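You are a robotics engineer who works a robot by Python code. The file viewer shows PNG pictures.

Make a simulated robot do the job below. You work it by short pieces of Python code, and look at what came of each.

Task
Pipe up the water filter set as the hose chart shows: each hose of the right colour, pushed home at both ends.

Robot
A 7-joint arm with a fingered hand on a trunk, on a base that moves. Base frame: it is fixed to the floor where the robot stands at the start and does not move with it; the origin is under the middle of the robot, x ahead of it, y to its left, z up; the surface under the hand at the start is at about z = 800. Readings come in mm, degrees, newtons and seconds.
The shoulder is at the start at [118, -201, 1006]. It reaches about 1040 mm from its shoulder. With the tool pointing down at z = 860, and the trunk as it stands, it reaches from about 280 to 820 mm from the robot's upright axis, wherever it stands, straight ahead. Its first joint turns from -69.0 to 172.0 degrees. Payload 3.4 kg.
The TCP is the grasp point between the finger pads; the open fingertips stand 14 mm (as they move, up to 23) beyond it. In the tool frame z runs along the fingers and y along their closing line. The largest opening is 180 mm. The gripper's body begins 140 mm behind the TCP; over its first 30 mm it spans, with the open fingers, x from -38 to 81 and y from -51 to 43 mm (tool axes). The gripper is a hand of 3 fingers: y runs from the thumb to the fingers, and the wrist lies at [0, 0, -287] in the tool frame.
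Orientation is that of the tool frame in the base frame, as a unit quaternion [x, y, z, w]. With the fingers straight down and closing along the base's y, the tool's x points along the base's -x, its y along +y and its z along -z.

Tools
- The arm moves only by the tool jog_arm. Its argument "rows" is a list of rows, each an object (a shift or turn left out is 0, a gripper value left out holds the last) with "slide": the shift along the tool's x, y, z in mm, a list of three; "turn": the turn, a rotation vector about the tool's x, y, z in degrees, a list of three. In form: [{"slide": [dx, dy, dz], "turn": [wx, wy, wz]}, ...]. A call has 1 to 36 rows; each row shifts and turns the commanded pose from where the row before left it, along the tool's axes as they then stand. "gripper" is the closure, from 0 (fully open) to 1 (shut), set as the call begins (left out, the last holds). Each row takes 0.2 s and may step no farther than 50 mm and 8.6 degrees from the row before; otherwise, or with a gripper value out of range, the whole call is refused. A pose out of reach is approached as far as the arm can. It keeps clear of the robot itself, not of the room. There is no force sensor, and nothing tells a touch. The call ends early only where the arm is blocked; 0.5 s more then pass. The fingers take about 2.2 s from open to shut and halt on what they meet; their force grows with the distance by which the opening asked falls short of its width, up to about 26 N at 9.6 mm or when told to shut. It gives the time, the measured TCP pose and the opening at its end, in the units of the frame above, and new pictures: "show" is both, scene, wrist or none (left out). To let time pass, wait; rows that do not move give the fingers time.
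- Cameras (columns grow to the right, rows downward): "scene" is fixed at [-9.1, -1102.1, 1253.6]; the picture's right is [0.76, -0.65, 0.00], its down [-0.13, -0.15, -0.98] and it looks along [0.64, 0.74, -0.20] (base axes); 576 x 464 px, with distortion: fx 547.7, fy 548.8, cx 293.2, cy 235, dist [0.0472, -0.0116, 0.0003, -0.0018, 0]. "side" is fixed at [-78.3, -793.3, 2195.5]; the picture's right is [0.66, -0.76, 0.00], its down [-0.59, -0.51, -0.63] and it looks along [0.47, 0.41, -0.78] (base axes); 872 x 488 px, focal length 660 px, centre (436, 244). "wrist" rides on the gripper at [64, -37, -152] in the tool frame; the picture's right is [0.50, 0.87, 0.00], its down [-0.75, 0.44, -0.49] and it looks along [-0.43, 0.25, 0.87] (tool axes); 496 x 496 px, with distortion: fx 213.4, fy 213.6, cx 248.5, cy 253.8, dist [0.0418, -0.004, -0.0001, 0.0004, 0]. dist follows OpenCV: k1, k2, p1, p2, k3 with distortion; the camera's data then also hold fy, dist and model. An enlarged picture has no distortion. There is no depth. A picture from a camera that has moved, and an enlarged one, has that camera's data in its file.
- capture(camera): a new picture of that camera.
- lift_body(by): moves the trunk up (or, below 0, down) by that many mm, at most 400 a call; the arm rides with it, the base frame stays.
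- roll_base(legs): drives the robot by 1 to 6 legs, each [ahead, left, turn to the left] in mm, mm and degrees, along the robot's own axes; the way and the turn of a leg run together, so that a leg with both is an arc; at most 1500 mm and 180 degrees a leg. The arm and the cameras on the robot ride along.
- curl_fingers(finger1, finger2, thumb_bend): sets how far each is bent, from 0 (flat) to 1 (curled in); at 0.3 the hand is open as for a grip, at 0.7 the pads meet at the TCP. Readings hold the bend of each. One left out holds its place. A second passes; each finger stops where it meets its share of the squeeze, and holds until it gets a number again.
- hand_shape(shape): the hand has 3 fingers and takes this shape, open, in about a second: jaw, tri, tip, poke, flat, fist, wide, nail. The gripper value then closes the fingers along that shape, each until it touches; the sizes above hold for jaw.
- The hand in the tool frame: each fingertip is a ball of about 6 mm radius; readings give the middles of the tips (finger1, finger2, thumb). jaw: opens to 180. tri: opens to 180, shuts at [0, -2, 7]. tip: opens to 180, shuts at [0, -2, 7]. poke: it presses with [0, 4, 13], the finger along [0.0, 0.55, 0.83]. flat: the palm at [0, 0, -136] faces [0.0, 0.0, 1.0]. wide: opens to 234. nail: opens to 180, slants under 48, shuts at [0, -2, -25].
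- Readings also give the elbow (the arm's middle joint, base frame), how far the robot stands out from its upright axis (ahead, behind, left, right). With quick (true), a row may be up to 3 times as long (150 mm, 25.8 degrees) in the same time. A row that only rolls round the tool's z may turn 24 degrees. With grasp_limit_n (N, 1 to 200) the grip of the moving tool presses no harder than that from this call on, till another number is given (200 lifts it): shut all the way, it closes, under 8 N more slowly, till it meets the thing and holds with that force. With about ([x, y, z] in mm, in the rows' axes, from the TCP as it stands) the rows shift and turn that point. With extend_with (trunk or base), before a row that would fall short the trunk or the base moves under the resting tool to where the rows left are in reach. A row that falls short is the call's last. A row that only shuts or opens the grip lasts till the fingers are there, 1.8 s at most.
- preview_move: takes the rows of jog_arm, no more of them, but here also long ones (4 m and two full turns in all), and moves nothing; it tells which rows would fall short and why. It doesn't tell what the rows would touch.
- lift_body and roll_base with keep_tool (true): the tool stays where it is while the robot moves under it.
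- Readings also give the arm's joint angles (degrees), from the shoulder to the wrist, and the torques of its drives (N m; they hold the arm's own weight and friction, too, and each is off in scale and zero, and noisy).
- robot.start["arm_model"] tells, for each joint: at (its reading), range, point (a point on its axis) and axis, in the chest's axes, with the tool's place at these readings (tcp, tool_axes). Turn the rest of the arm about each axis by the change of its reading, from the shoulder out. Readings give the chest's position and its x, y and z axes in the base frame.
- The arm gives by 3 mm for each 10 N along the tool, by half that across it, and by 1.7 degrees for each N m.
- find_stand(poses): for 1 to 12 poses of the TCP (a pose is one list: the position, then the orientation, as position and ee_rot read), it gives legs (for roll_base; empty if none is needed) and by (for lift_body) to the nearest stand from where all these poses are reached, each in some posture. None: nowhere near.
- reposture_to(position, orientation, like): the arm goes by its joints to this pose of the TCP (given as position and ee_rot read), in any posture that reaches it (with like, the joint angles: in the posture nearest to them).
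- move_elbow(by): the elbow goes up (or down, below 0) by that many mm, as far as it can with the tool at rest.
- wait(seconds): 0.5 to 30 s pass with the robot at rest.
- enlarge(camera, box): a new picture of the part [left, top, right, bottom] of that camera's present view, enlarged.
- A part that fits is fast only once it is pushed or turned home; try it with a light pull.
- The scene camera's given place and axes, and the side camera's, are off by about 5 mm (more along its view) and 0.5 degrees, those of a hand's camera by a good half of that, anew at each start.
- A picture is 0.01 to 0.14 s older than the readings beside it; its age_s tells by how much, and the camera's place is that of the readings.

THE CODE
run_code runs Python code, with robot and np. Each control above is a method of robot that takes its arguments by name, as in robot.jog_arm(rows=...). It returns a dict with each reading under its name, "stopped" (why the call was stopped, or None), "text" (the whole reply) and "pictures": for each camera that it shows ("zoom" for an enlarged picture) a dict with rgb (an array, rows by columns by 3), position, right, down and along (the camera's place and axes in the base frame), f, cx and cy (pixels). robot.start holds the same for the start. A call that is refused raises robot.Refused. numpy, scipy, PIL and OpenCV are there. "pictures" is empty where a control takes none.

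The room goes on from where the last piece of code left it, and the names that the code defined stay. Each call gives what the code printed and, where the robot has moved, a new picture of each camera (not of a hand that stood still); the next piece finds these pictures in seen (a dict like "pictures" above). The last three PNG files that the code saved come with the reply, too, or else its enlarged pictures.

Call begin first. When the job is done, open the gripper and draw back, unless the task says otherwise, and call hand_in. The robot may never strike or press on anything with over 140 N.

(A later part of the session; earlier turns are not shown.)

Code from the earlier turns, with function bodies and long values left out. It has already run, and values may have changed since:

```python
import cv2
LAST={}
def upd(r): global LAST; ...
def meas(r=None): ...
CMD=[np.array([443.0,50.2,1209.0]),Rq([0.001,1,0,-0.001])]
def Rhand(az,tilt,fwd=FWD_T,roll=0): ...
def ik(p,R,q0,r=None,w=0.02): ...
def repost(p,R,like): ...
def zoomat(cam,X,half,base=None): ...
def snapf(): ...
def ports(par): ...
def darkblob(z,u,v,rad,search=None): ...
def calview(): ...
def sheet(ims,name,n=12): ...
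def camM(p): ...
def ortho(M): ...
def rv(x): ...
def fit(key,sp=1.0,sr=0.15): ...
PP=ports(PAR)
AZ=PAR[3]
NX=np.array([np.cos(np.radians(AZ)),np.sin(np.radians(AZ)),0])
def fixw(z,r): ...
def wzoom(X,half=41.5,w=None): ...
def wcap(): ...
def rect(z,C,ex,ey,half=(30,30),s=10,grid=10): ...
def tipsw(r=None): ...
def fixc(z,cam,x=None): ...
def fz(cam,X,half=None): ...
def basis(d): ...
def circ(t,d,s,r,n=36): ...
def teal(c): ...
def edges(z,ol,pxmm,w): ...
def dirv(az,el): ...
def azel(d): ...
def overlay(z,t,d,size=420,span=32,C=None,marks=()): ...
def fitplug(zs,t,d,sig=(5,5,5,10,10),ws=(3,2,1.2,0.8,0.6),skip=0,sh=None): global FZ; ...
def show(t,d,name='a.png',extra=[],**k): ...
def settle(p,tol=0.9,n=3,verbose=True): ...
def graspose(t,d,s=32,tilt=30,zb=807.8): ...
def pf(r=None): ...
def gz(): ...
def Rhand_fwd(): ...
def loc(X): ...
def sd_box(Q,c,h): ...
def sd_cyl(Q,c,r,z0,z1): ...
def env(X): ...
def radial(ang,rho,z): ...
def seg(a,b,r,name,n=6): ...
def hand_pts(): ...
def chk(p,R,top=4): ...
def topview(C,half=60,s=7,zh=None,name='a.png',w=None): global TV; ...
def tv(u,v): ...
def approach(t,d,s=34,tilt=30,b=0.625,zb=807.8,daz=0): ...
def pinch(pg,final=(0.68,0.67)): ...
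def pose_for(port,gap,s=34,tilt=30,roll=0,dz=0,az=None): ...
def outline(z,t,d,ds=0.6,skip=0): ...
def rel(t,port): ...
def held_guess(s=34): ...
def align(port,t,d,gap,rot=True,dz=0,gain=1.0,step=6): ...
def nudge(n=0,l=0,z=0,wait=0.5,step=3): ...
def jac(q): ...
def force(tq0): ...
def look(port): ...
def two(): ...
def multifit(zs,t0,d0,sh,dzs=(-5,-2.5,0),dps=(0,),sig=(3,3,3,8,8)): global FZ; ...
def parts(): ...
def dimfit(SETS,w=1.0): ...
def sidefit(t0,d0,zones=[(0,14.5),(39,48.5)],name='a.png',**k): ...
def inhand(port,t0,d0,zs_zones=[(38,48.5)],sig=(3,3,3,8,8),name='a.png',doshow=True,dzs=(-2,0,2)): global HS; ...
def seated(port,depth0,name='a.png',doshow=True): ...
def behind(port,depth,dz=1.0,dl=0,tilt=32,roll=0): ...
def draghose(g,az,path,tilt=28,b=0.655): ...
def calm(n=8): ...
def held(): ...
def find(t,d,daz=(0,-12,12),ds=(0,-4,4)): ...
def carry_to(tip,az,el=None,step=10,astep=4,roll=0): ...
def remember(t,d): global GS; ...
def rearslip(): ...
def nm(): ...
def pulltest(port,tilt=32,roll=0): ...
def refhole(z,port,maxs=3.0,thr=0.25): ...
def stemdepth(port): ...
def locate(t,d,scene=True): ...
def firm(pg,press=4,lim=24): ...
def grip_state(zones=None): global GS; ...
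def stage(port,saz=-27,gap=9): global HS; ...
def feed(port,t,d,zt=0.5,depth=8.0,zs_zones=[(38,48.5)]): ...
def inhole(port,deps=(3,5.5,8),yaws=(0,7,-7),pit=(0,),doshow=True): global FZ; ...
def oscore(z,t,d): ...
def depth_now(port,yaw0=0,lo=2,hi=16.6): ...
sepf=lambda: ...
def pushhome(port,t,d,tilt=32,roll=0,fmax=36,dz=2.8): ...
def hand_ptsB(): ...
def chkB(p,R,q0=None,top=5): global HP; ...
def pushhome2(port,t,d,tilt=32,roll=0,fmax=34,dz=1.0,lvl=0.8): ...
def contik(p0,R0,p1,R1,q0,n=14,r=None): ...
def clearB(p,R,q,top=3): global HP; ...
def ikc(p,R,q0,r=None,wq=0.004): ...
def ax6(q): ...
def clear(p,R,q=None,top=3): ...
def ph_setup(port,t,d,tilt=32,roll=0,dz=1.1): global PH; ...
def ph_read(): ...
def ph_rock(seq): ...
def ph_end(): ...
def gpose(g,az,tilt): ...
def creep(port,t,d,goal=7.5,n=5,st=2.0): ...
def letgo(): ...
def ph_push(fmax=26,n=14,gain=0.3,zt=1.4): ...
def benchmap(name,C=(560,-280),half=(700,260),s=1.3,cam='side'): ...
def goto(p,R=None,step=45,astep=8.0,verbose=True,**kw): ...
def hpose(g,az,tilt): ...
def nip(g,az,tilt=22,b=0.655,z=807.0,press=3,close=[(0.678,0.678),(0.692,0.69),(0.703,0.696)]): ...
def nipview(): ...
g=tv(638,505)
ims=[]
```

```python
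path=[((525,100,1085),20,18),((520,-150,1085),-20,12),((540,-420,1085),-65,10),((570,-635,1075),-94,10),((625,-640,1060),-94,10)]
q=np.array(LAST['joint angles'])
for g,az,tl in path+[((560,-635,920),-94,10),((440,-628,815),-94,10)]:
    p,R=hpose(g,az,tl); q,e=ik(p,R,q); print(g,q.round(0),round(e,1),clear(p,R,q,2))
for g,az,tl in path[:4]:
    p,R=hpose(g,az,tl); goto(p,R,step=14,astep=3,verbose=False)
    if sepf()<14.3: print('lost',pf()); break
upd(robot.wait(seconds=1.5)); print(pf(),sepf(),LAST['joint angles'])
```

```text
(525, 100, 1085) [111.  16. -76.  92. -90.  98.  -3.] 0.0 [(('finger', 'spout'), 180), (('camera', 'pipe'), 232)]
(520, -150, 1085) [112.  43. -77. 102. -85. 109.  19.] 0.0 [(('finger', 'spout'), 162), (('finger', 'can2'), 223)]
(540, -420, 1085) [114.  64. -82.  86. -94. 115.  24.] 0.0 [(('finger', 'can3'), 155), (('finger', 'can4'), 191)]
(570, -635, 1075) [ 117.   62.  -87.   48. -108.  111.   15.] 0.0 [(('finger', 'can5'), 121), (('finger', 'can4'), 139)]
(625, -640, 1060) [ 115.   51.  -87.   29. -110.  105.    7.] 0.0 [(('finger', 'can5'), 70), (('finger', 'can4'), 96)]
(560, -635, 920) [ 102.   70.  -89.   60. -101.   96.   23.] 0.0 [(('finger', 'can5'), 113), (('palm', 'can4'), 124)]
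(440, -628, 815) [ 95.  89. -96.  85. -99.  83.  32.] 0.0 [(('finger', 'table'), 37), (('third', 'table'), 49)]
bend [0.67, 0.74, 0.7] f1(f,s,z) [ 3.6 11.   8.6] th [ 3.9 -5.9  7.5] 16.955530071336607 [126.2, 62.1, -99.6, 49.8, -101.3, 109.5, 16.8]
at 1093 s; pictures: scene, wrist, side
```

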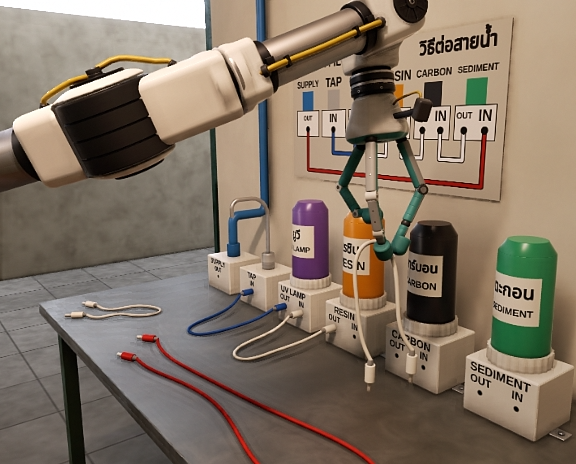

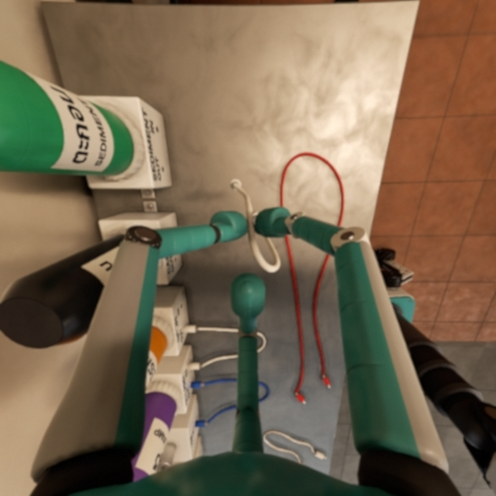

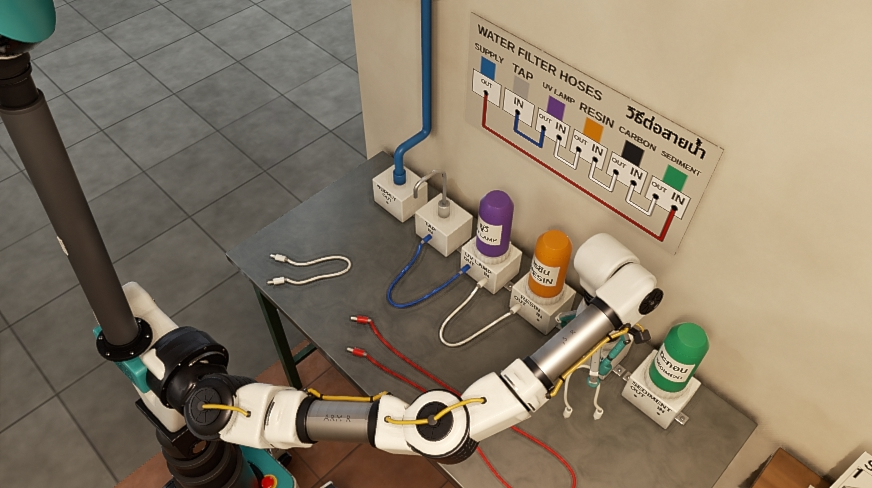

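```python
ims=[]
for i,g in enumerate([(630,-640,1065),(622,-640,1042),(600,-639,1018),(560,-637,990),(510,-635,950),(465,-632,895),(440,-630,850)]):
    p,R=hpose(g,-94,10); goto(p,R,step=9,astep=3,verbose=False)
    if i in (0,2,4,6): upd(robot.wait(seconds=1.0 if i==0 else 0.5)); ims.append(fz('scene',np.array([580,-640,850.]),half=110)['rgb']); print(pf())
sheet(ims,nm(),2)
```

```text
bend [0.67, 0.74, 0.7] f1(f,s,z) [ 3.6 11.   8.6] th [ 3.9 -5.9  7.5]
bend [0.67, 0.74, 0.7] f1(f,s,z) [ 3.6 11.   8.6] th [ 3.9 -5.9  7.5]
bend [0.67, 0.74, 0.7] f1(f,s,z) [ 3.6 11.   8.6] th [ 3.9 -5.9  7.5]
bend [0.67, 0.74, 0.7] f1(f,s,z) [ 3.6 11.   8.6] th [ 3.9 -5.9  7.5]
at 1108 s; pictures: scene, wrist, side, p53.png
```

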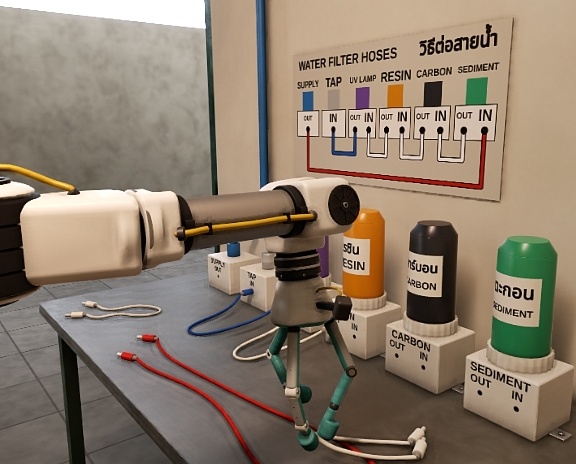

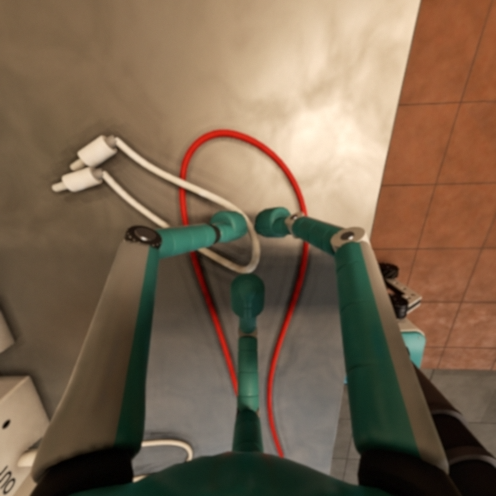

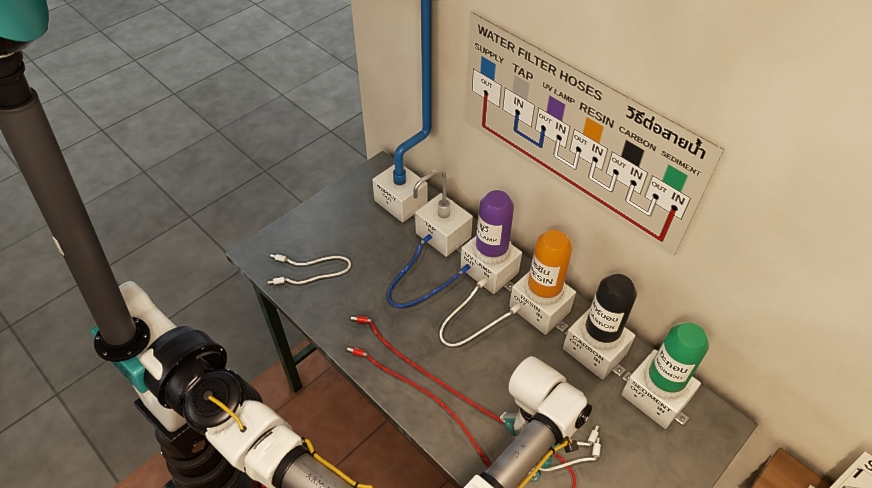

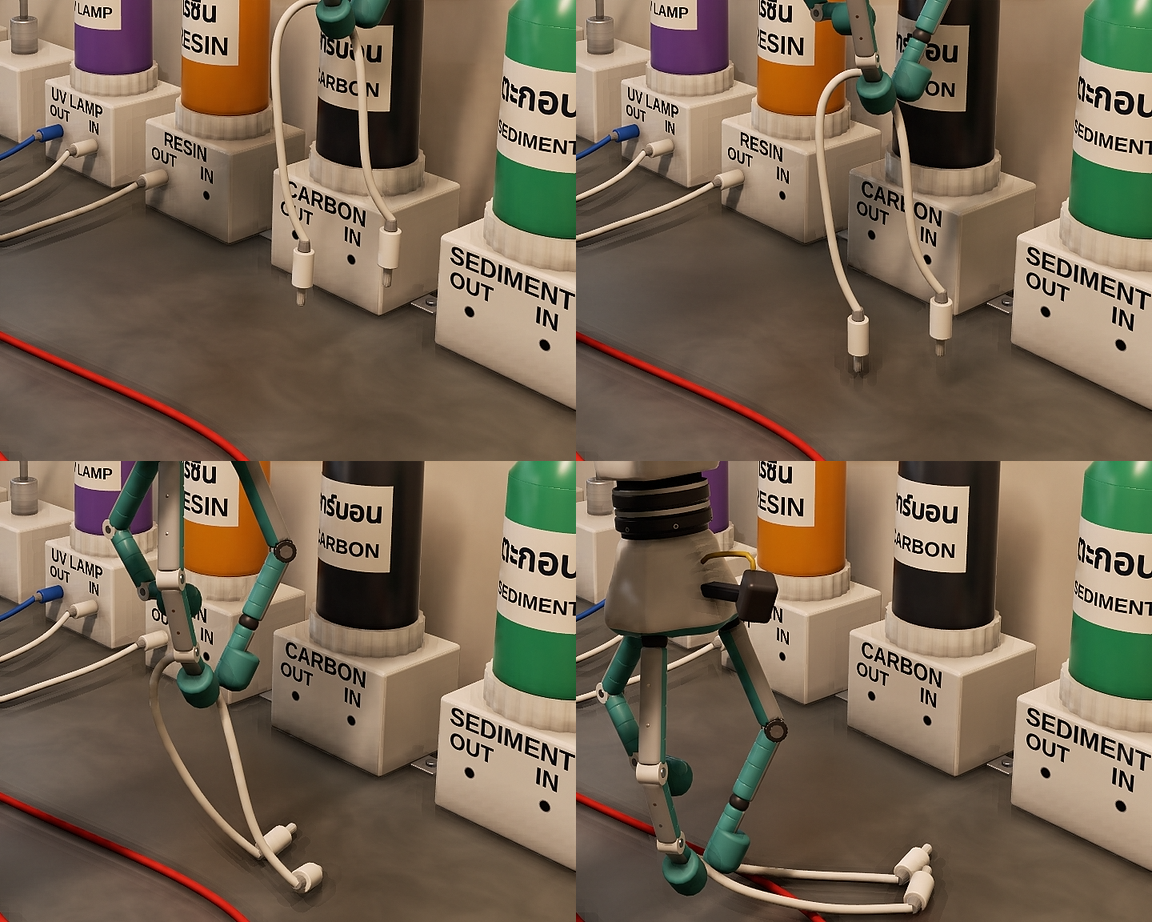

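```python
p,R=hpose((395,-635,830),-90,10); chk(p,R); goto(p,R,step=6,verbose=False); upd(robot.wait(seconds=0.6))
topview([540,-660],half=130,s=3.4,name=nm()); print(pf())
```

```text
q [ 107.   96. -103.   93. -102.   87.   27.] ikerr 0.0 [(('finger', 'table'), 52), (('third', 'table'), 64), (('palm', 'table'), 144), (('camera', 'table'), 188)]
bend [0.67, 0.74, 0.7] f1(f,s,z) [ 5.3 11.6  8.9] th [ 3.9 -5.9  7.5]
at 1111 s; pictures: scene, wrist, side, p54.png
```

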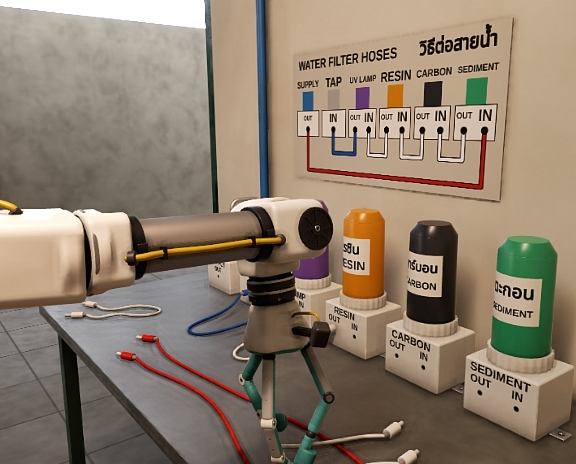

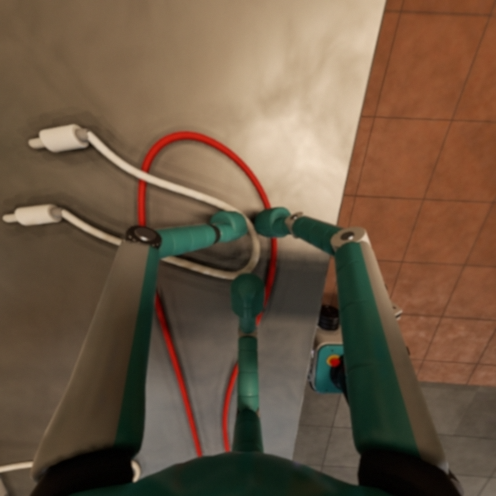

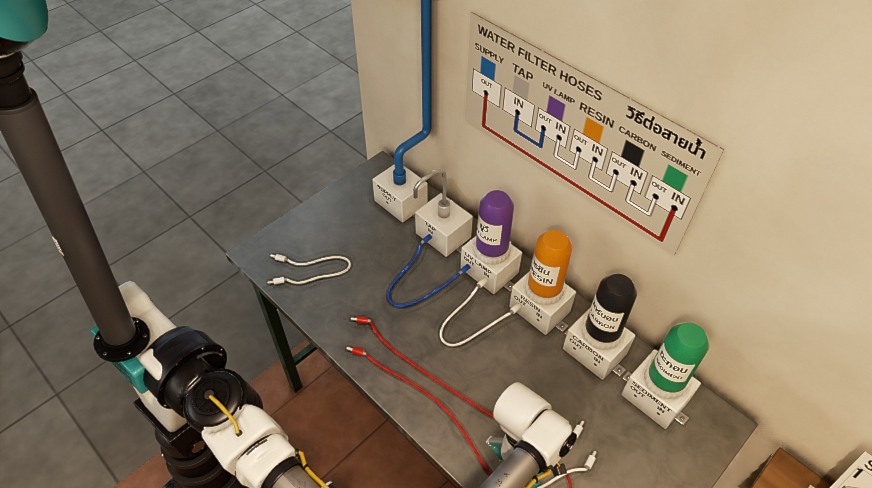

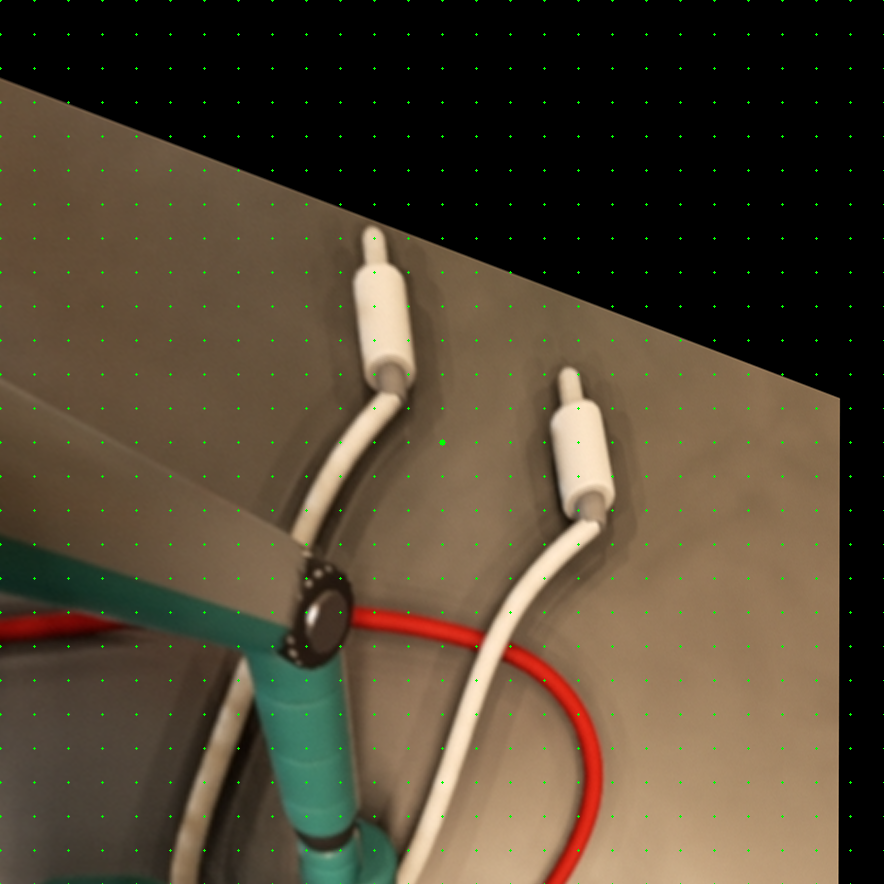

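```python
tL=tv(373,228); tR=tv(568,368); print(tL,tR)
p,R=hpose((402,-635,816),-90,10); goto(p,R,step=5,verbose=False)
upd(robot.curl_fingers(finger1=0.665,thumb_bend=0.665)); upd(robot.curl_fingers(finger1=0.635,thumb_bend=0.635))
goto(CMD[0]+[0,0,50],step=12,verbose=False)
for g,az,tl in [((480,-650,880),-45,20),((560,-660,870),5,32)]:
    p,R=gpose(g,az,tl); chk(p,R,2); goto(p,R,step=25,verbose=False)
upd(robot.wait(seconds=0.6)); topview([540,-660],half=110,s=4,name=nm())
for port in ('cai','seo','sei'):
    p,R=gpose(PP[port]-NX*20,AZ,32); chk(p,R,3)
    p,R=gpose(PP[port]-NX*60,-24,32); chk(p,R,3)
```

```text
[ 602.94 -639.71  808.  ] [ 561.76 -697.06  808.  ]
q [ 106.   95.  -97.   93. -105.   79.  -16.] ikerr 0.0 [(('third', 'table'), 100), (('finger', 'table'), 103)]
q [ 102.   94. -104.   76.  -73.   53.  -89.] ikerr 0.0 [(('third', 'table'), 73), (('finger', 'table'), 94)]
q [  96.   73. -103.   66.  -83.   47.  -65.] ikerr 0.0 [(('finger', 'box4'), 12), (('finger', 'ring4'), 16), (('finger', 'can4'), 22)]
q [  98.   77. -101.   81. -106.   54.  -25.] ikerr 0.0 [(('finger', 'box4'), 37), (('finger', 'ring4'), 40), (('third', 'table'), 42)]
q [  91.   71. -100.   46.  -66.   49.  -89.] ikerr 0.0 [(('finger', 'box5'), 12), (('finger', 'ring5'), 16), (('finger', 'can5'), 22)]
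q [  98.   78. -103.   64.  -92.   49.  -47.] ikerr 0.0 [(('finger', 'box5'), 38), (('third', 'table'), 42), (('finger', 'box4'), 51)]
q [  86.   65.  -96.   26.  -56.   55. -105.] ikerr 0.0 [(('finger', 'box5'), 12), (('finger', 'ring5'), 16), (('finger', 'can5'), 22)]
q [  96.   76. -104.   52.  -81.   47.  -61.] ikerr 0.0 [(('finger', 'box5'), 37), (('finger', 'ring5'), 40), (('third', 'table'), 42)]
at 1120 s; pictures: scene, wrist, side, p55.png
```

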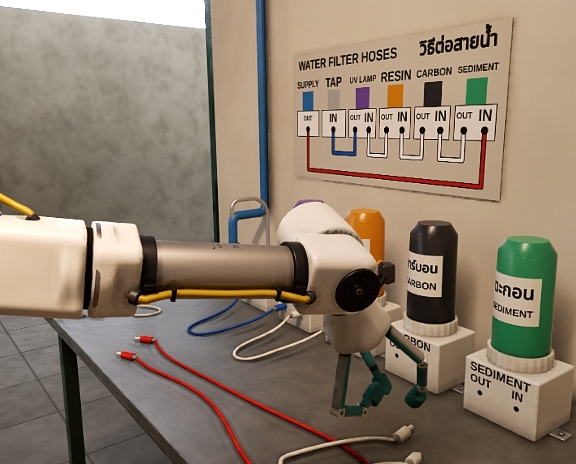

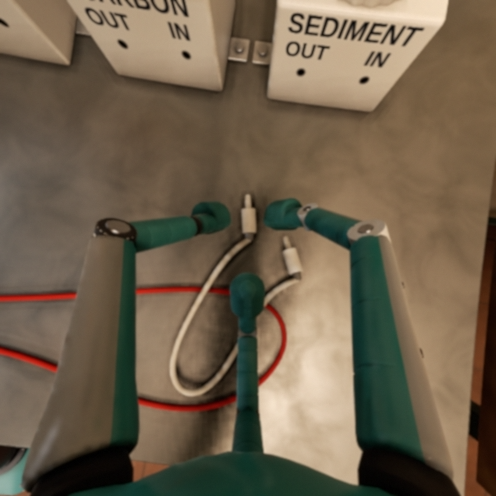

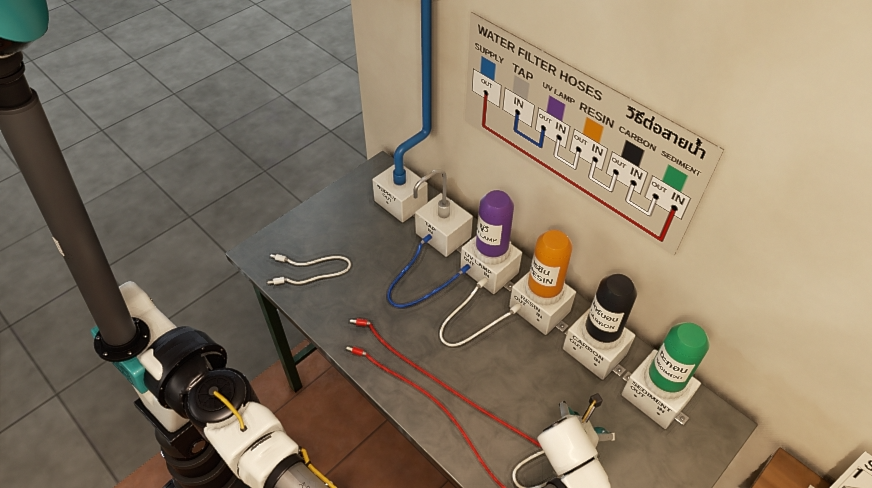

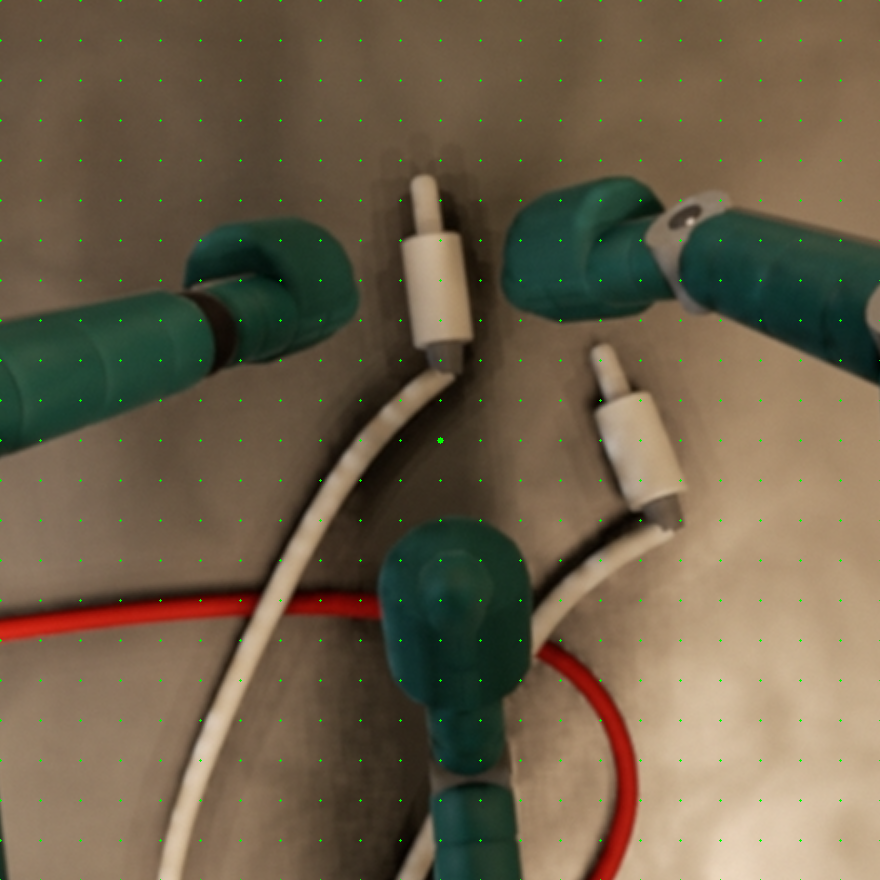

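```python
t,d=find(tv(423,175),dirv(7,0))
t,d,pg=approach(t,d,s=32,tilt=31,b=0.635,zb=808.5)
```

```text
found [ 605.47 -655.74  808.03] [ 7.2 -2.1] [191] 187
q [  92.   89. -106.   71.  -64.   45.  -98.] ikerr 0.0 [(('third', 'table'), 13), (('finger', 'table'), 33), (('palm', 'table'), 98), (('finger', 'box5'), 126)]
plug [ 605.31 -654.67  807.97] [ 7.6 -1.3] [189, 148] 292 axis z at 32: 808.7
settled [ 0.64 -0.27  1.01] cmd off [ 0.47  0.06 -1.15]
plug [ 605.15 -655.88  808.72] [ 7.3 -1.9] [193, 137] 267 axis z at 32: 809.8
left to go [-0.83 -0.75 -5.01]
at 1127 s; pictures: scene, wrist, side, a.png
```

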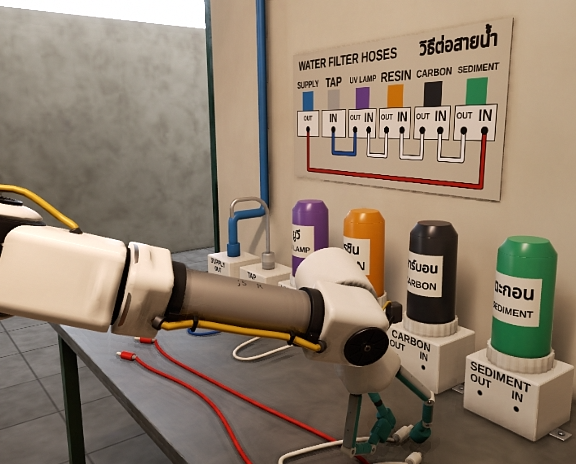

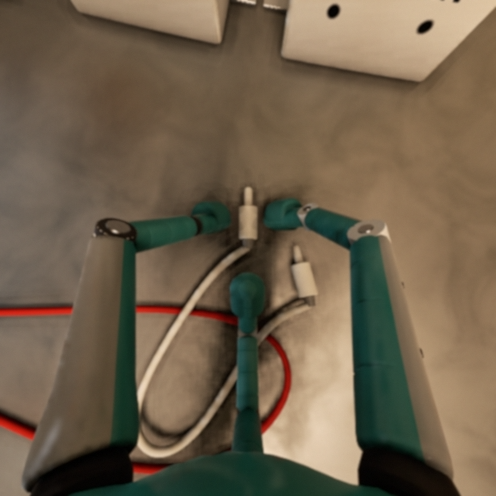

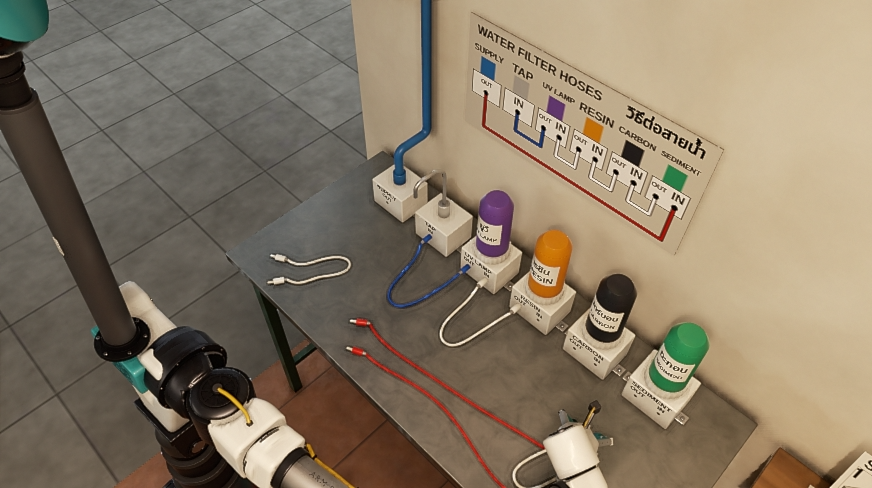

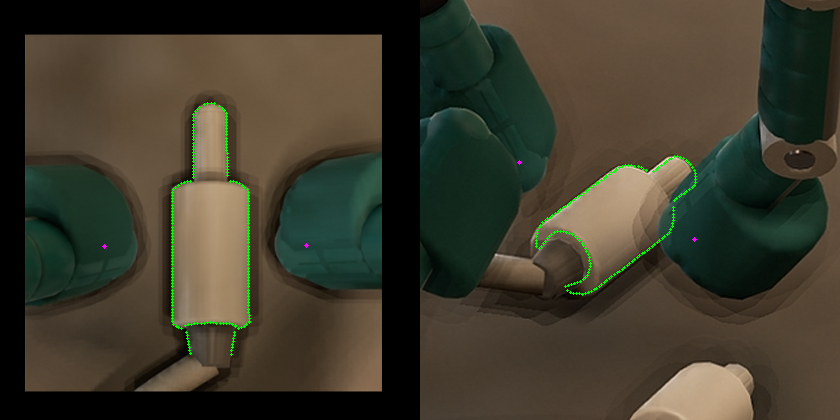

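```python
firm(pg,press=3)
```

```text
off [-1.87 -0.55  0.11]
pressed [-0.6  1.3 -4.9] bend [0.66, 0.74, 0.66] f1(f,s,z) [ 7.4 12.5  8.5] th [  8.  -13.8   7.7] [806.07 806.86]
bend [0.67, 0.74, 0.68] f1(f,s,z) [ 6.4 11.2  6.8] th [  6.7 -11.8   9. ] [808.96 807.14]
bend [0.67, 0.74, 0.68] f1(f,s,z) [ 7.  12.   8.6] th [  6.6 -11.1   8.7] [807.31 806.95]
bend [0.67, 0.74, 0.66] f1(f,s,z) [ 6.1 11.8  8. ] th [  6.6 -11.5   6.7] [807.73 808.94]
bend [0.68, 0.74, 0.67] f1(f,s,z) [5.3 9.2 6.8] th [  7.9 -13.9   8.7]
1 bend [0.7, 0.74, 0.67] f1(f,s,z) [-1.1  8.5  7.2] th [  7.4 -12.8   7.5]
tip f,l,z [ 25.3 -11.3  -2.1] yaw -22.7 pitch 1.6 inl 56
at 1142 s; pictures: scene, wrist, side, g.png
```

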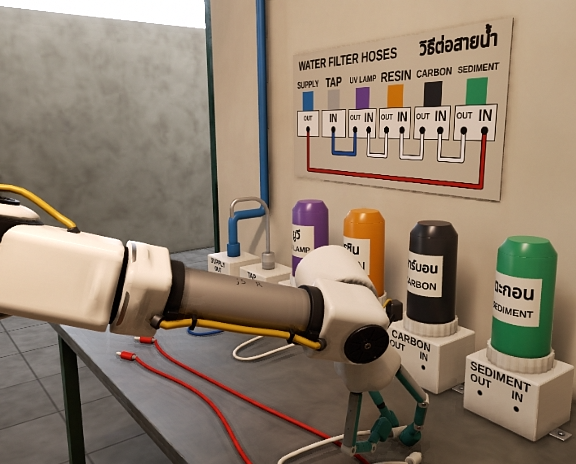

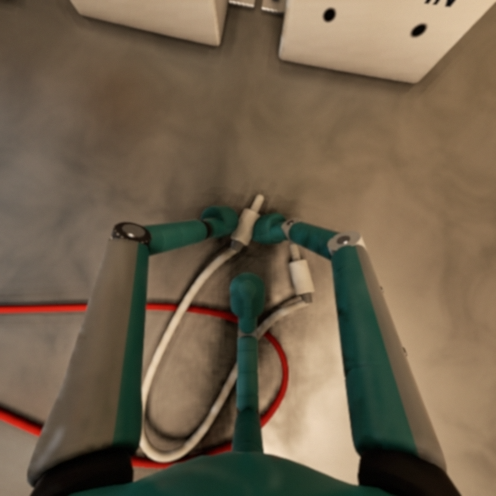

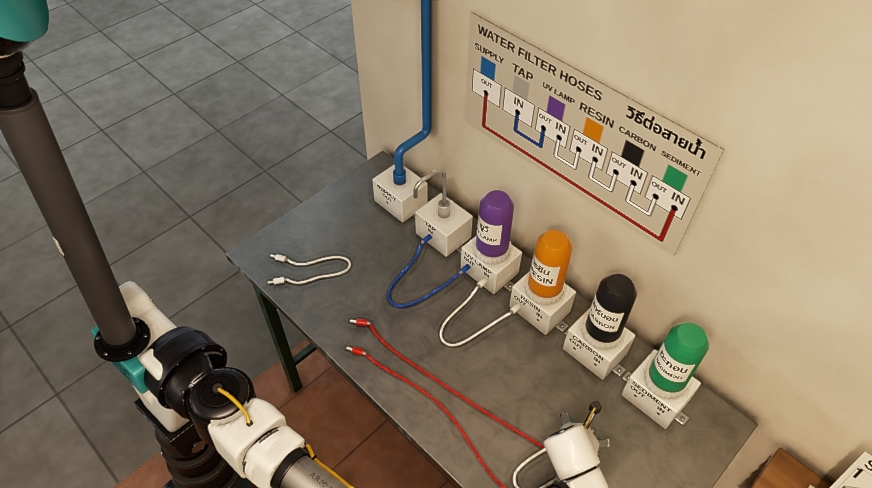

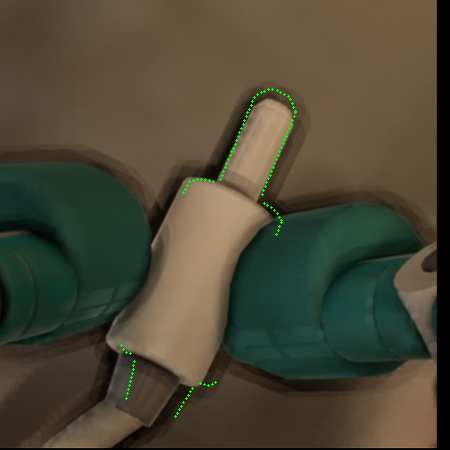

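```python
goto(CMD[0]+[0,0,-8],step=3,verbose=False); letgo(); upd(robot.curl_fingers(finger1=0.62,thumb_bend=0.62))
goto(CMD[0]+[0,0,30],step=10,verbose=False); upd(robot.wait(seconds=0.6))
topview([575,-660],half=60,s=7,name=nm())
t,d=find(np.array([598,-666,807.]),dirv(-8,0),daz=(0,-12,12,20))
```

```text
found [ 597.73 -667.21  807.77] [-18.5  -2.3] [160] 145
at 1150 s; pictures: scene, wrist, side, p56.png
```

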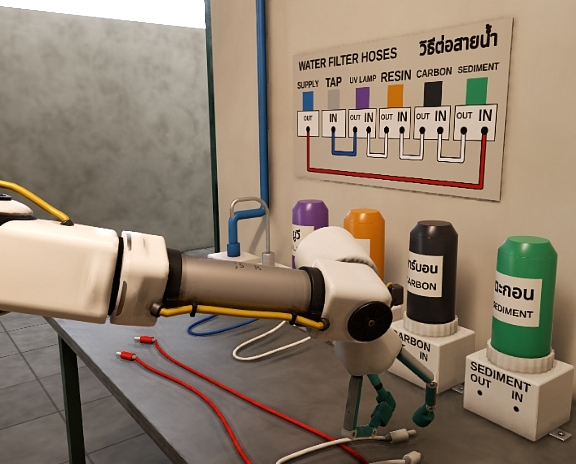

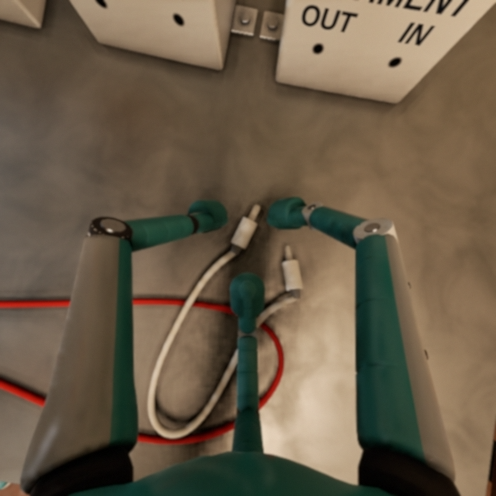

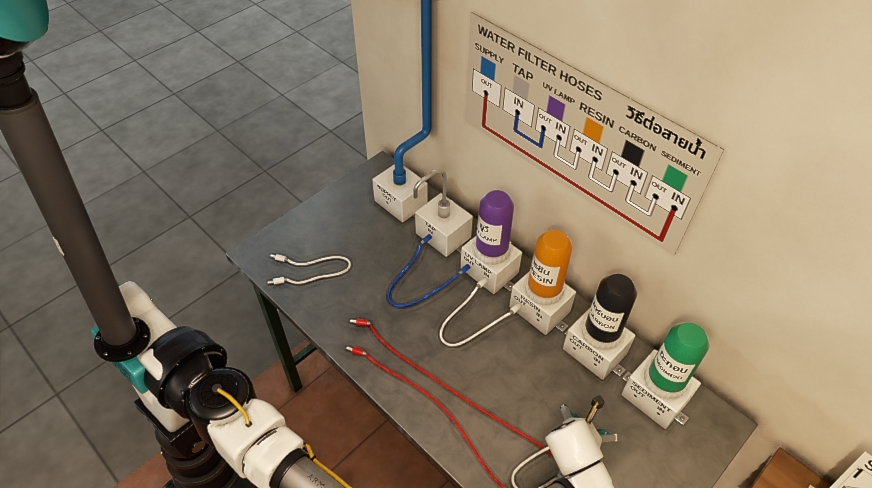

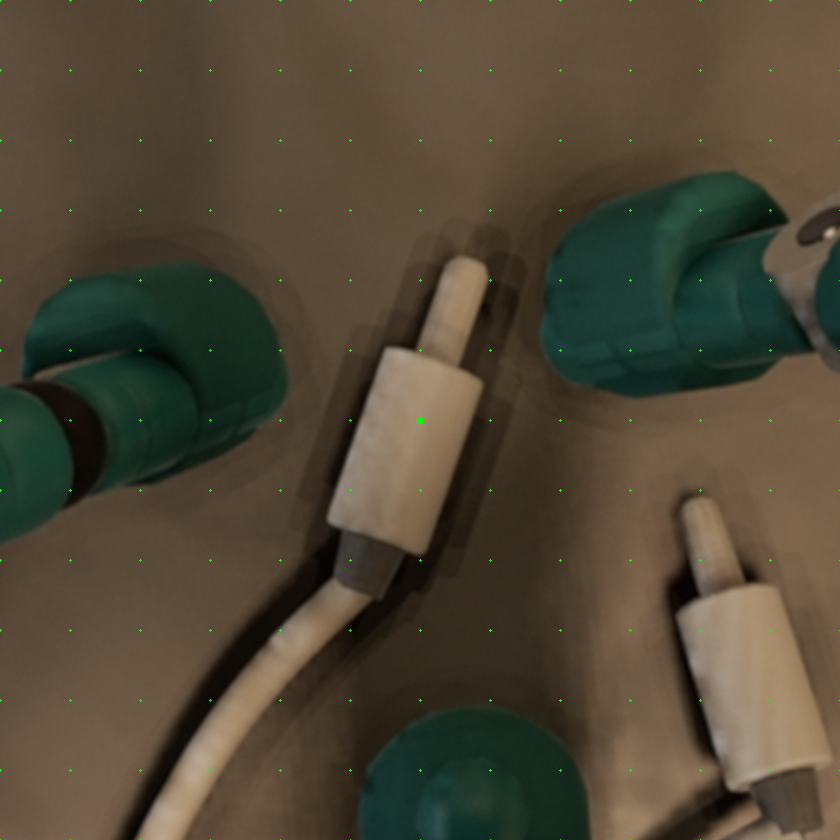

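```python
def firm2(pg,press=3,last=(0.684,0.678)):
    goto(CMD[0]+(pg-meas()[0])+[0,0,0.6 if press else 0],step=3,verbose=False,grasp_limit_n=12); upd(robot.wait(seconds=0.5)); off=meas()[0]-pg; print('off',off)
    if np.linalg.norm(off[:2])>1.0 or (not press and abs(off[2])>0.8): goto(CMD[0]-0.7*off*[1,1,0 if press else 1],verbose=False); upd(robot.wait(seconds=0.5))
    for b in [(0.652,0.652),(0.661,0.661)]: upd(robot.curl_fingers(finger1=b[0],thumb_bend=b[1]))
    tq0=np.array(LAST['joint torques'])
    if press: goto(CMD[0]+[0,0,-press-max(-1,min(off[2],1.5))],step=2,verbose=False); upd(robot.wait(seconds=0.5)); print('pressed',force(tq0),pf(),tipsw()[[0,2],2])
    for b in [(0.672,0.672),last]: upd(robot.curl_fingers(finger1=b[0],thumb_bend=b[1])); print(pf(),tipsw()[[0,2],2])
    goto(CMD[0]+[0,0,9+press],step=3,verbose=False); return calm(10)
t,d,pg=approach(t,d,s=32,tilt=31,b=0.645,zb=808.5)
firm2(pg)
```

```text
q [  92.   91. -100.   83.  -96.   46.  -46.] ikerr 0.0 [(('third', 'table'), 13), (('finger', 'table'), 33), (('palm', 'table'), 98), (('finger', 'box4'), 131)]
plug [ 597.72 -667.52  808.49] [-19.1  -1. ] [184, 123] 245 axis z at 32: 809.1
settled [ 0.29  0.26 -0.99] cmd off [ 0.84  0.19 -3.02]
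plug [ 596.23 -667.53  808.65] [-19.1  -2.6] [190, 121] 257 axis z at 32: 810.1
left to go [-1.76 -0.22 -3.01]
off [ 1.16 -0.18 -0.39]
pressed [ 1.3  0.4 -3.6] bend [0.66, 0.74, 0.66] f1(f,s,z) [ 8.4 13.4  8.5] th [  7.8 -14.7   6.4] [806.88 808.38]
bend [0.67, 0.74, 0.65] f1(f,s,z) [ 8.  10.7  6.5] th [  7.  -12.7   6.1] [807.98 807.82]
bend [0.67, 0.74, 0.68] f1(f,s,z) [ 6.7 10.2  7.7] th [  6.6 -12.    8.5] [808.59 807.84]
1 bend [0.68, 0.74, 0.66] f1(f,s,z) [ 3.2 10.6  7.3] th [  7.4 -12.1   6.5]
tip f,l,z [29.2 -4.3 -0.8] yaw -9.7 pitch -1.7 inl 114
at 1169 s; pictures: scene, wrist, side, a.png, g.png
```

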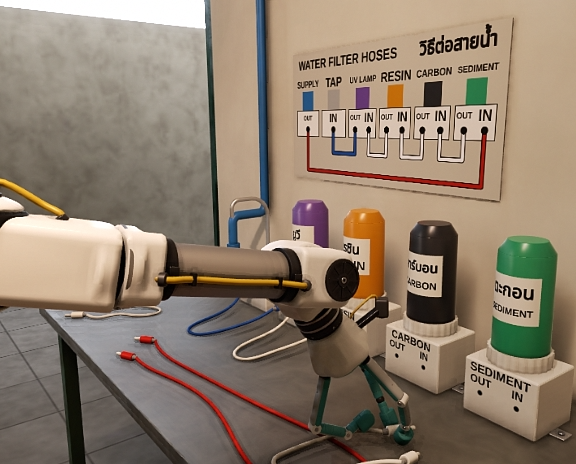

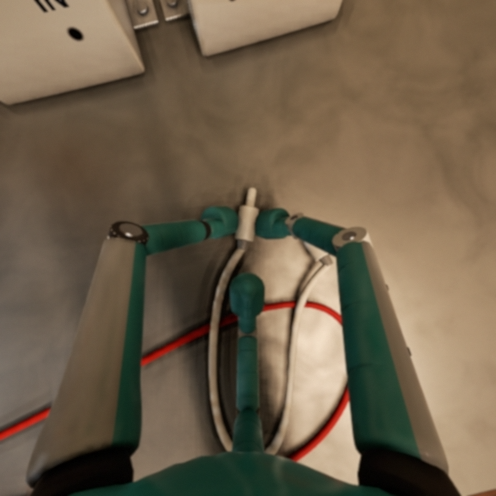

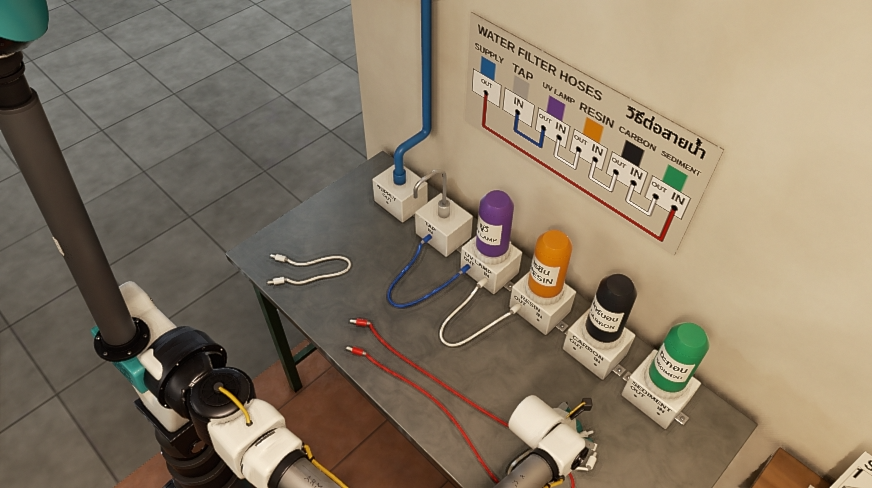

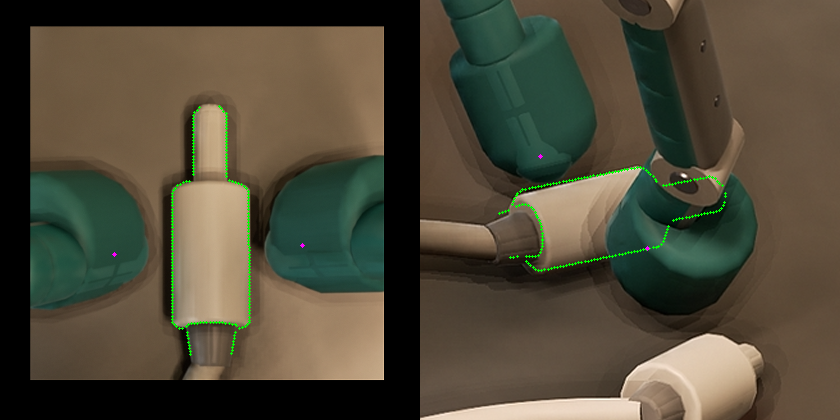

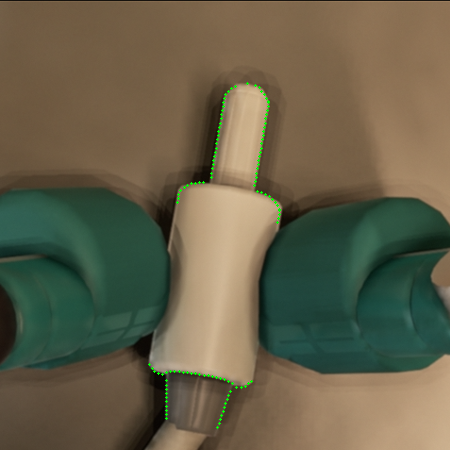

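```python
carry_to(np.array([640,-620,832.]),-26); print(pf()); print(grip_state())
t,d=stage('cai',saz=-26)
```

```text
q [ 91.  85. -94.  84. -99.  51. -41.] ikerr 0.0 [(('third', 'table'), 37), (('finger', 'table'), 57), (('finger', 'box4'), 90)]
bend [0.68, 0.74, 0.66] f1(f,s,z) [ 3.2 10.6  7.3] th [  7.4 -12.1   6.5]
tip f,l,z [29.3 -4.3  0.3] yaw -10.0 pitch 3.4 inl 90
q [  91.   77.  -93.   79. -102.   54.  -37.] ikerr 0.0 [(('finger', 'box4'), 37), (('finger', 'ring4'), 43), (('third', 'table'), 43)]
bend [0.68, 0.74, 0.66] f1(f,s,z) [ 3.2 10.6  7.3] th [  7.4 -12.1   6.5]
tip f,l,z [29.2 -3.1  1.9] yaw -7.8 pitch 8.3 inl 87
tip [ 697.11 -585.14  844.54] az,pitch [-23.3  13.5] {'n': [98, 95], 'inl': 153, 'shift': array([-0.62,  0.42,  0.  ,  0.  ]), 'sd': array([0.54, 0.42, 0.35, 0.2 , 0.27])} axis over balls -3.140276407942719
predicted [-10.74  -1.29   0.3 ] [-3.8 -0.5]
tip n,l,z [-11.39  -2.79   3.04] yaw,pitch [-4.2  4.5] n [100, 60] 146 sd [0.11 0.1  0.83 0.18 1.13] holeshift [ 0.25 -0.03  0.04]
bend [0.69, 0.74, 0.66] f1(f,s,z) [ 1.3 10.7  7. ] th [  7.5 -13.6   7.3]
q [ 91.  62. -90.  47. -84.  69. -80.] ikerr 0.0 [(('camera', 'can4'), -6), (('finger', 'box4'), 7), (('finger', 'ring4'), 14), (('finger', 'can4'), 19)]
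tilt 17.28143606696597
at 1185 s; pictures: scene, wrist, side, p57.png
```

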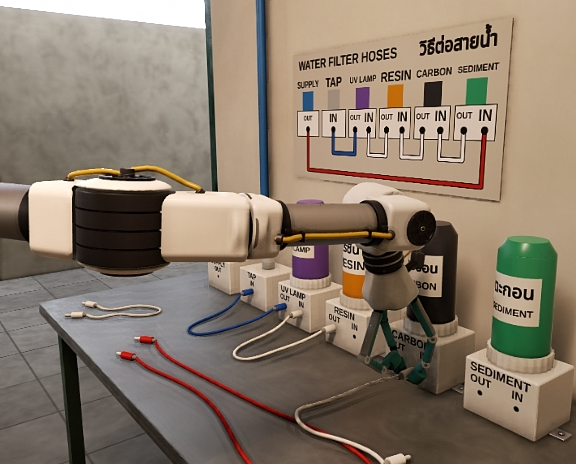

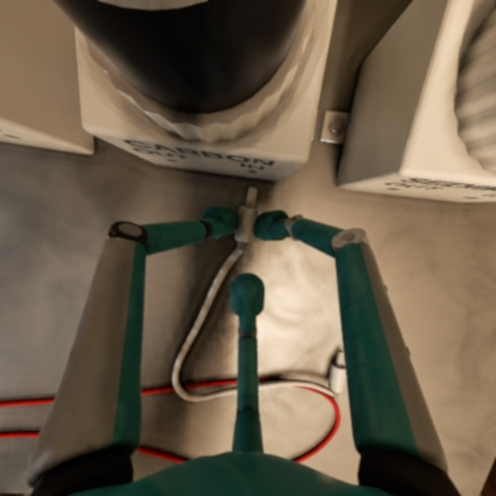

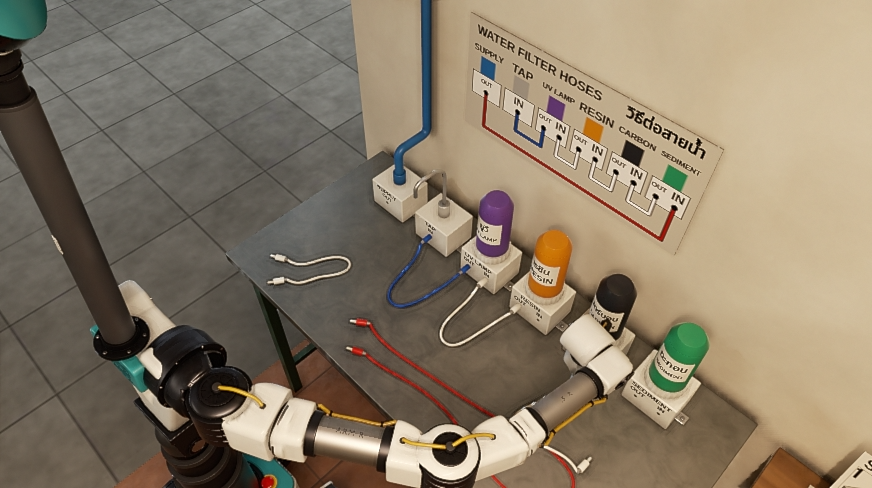

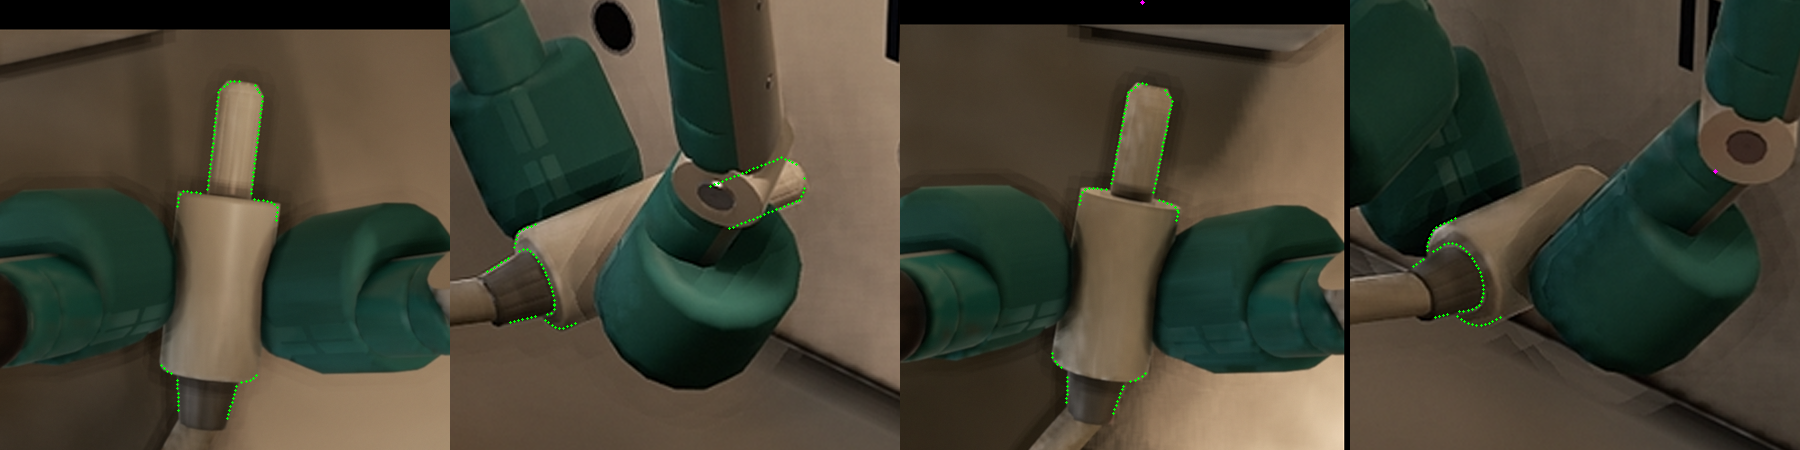

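```python
nudge(n=-30,step=8,wait=0)
p,R=gpose((640,-590,812),4,22); chk(p,R); goto(p+[0,0,10],R,step=8,astep=3,verbose=False); goto(p+[0,0,-2.5],step=3,verbose=False); upd(robot.wait(seconds=0.6))
print(pf(),tipsw()[[0,2],2]); letgo(); upd(robot.curl_fingers(finger1=0.62,thumb_bend=0.62))
goto(CMD[0]+[0,0,30],step=10,verbose=False); goto(CMD[0]+[-5,0,5],Rhand(0,31),verbose=False); upd(robot.wait(seconds=0.6))
topview([640,-590],half=60,s=7,name=nm())
t,d=find(np.array([669,-594,807.]),dirv(-8,0),daz=(0,-12,12,-24))
```

```text
q [ 86.  76. -91.  66. -82.  58. -76.] ikerr 0.0 [(('third', 'table'), 29), (('finger', 'table'), 36), (('finger', 'box4'), 65), (('finger', 'box5'), 69)]
bend [0.69, 0.74, 0.66] f1(f,s,z) [ 1.3 10.7  7. ] th [  7.5 -13.6   7.3] [808.12 810.13]
found [ 667.41 -595.44  808.46] [-13.4  -2.6] [190] 162
at 1196 s; pictures: scene, wrist, side, p58.png
```

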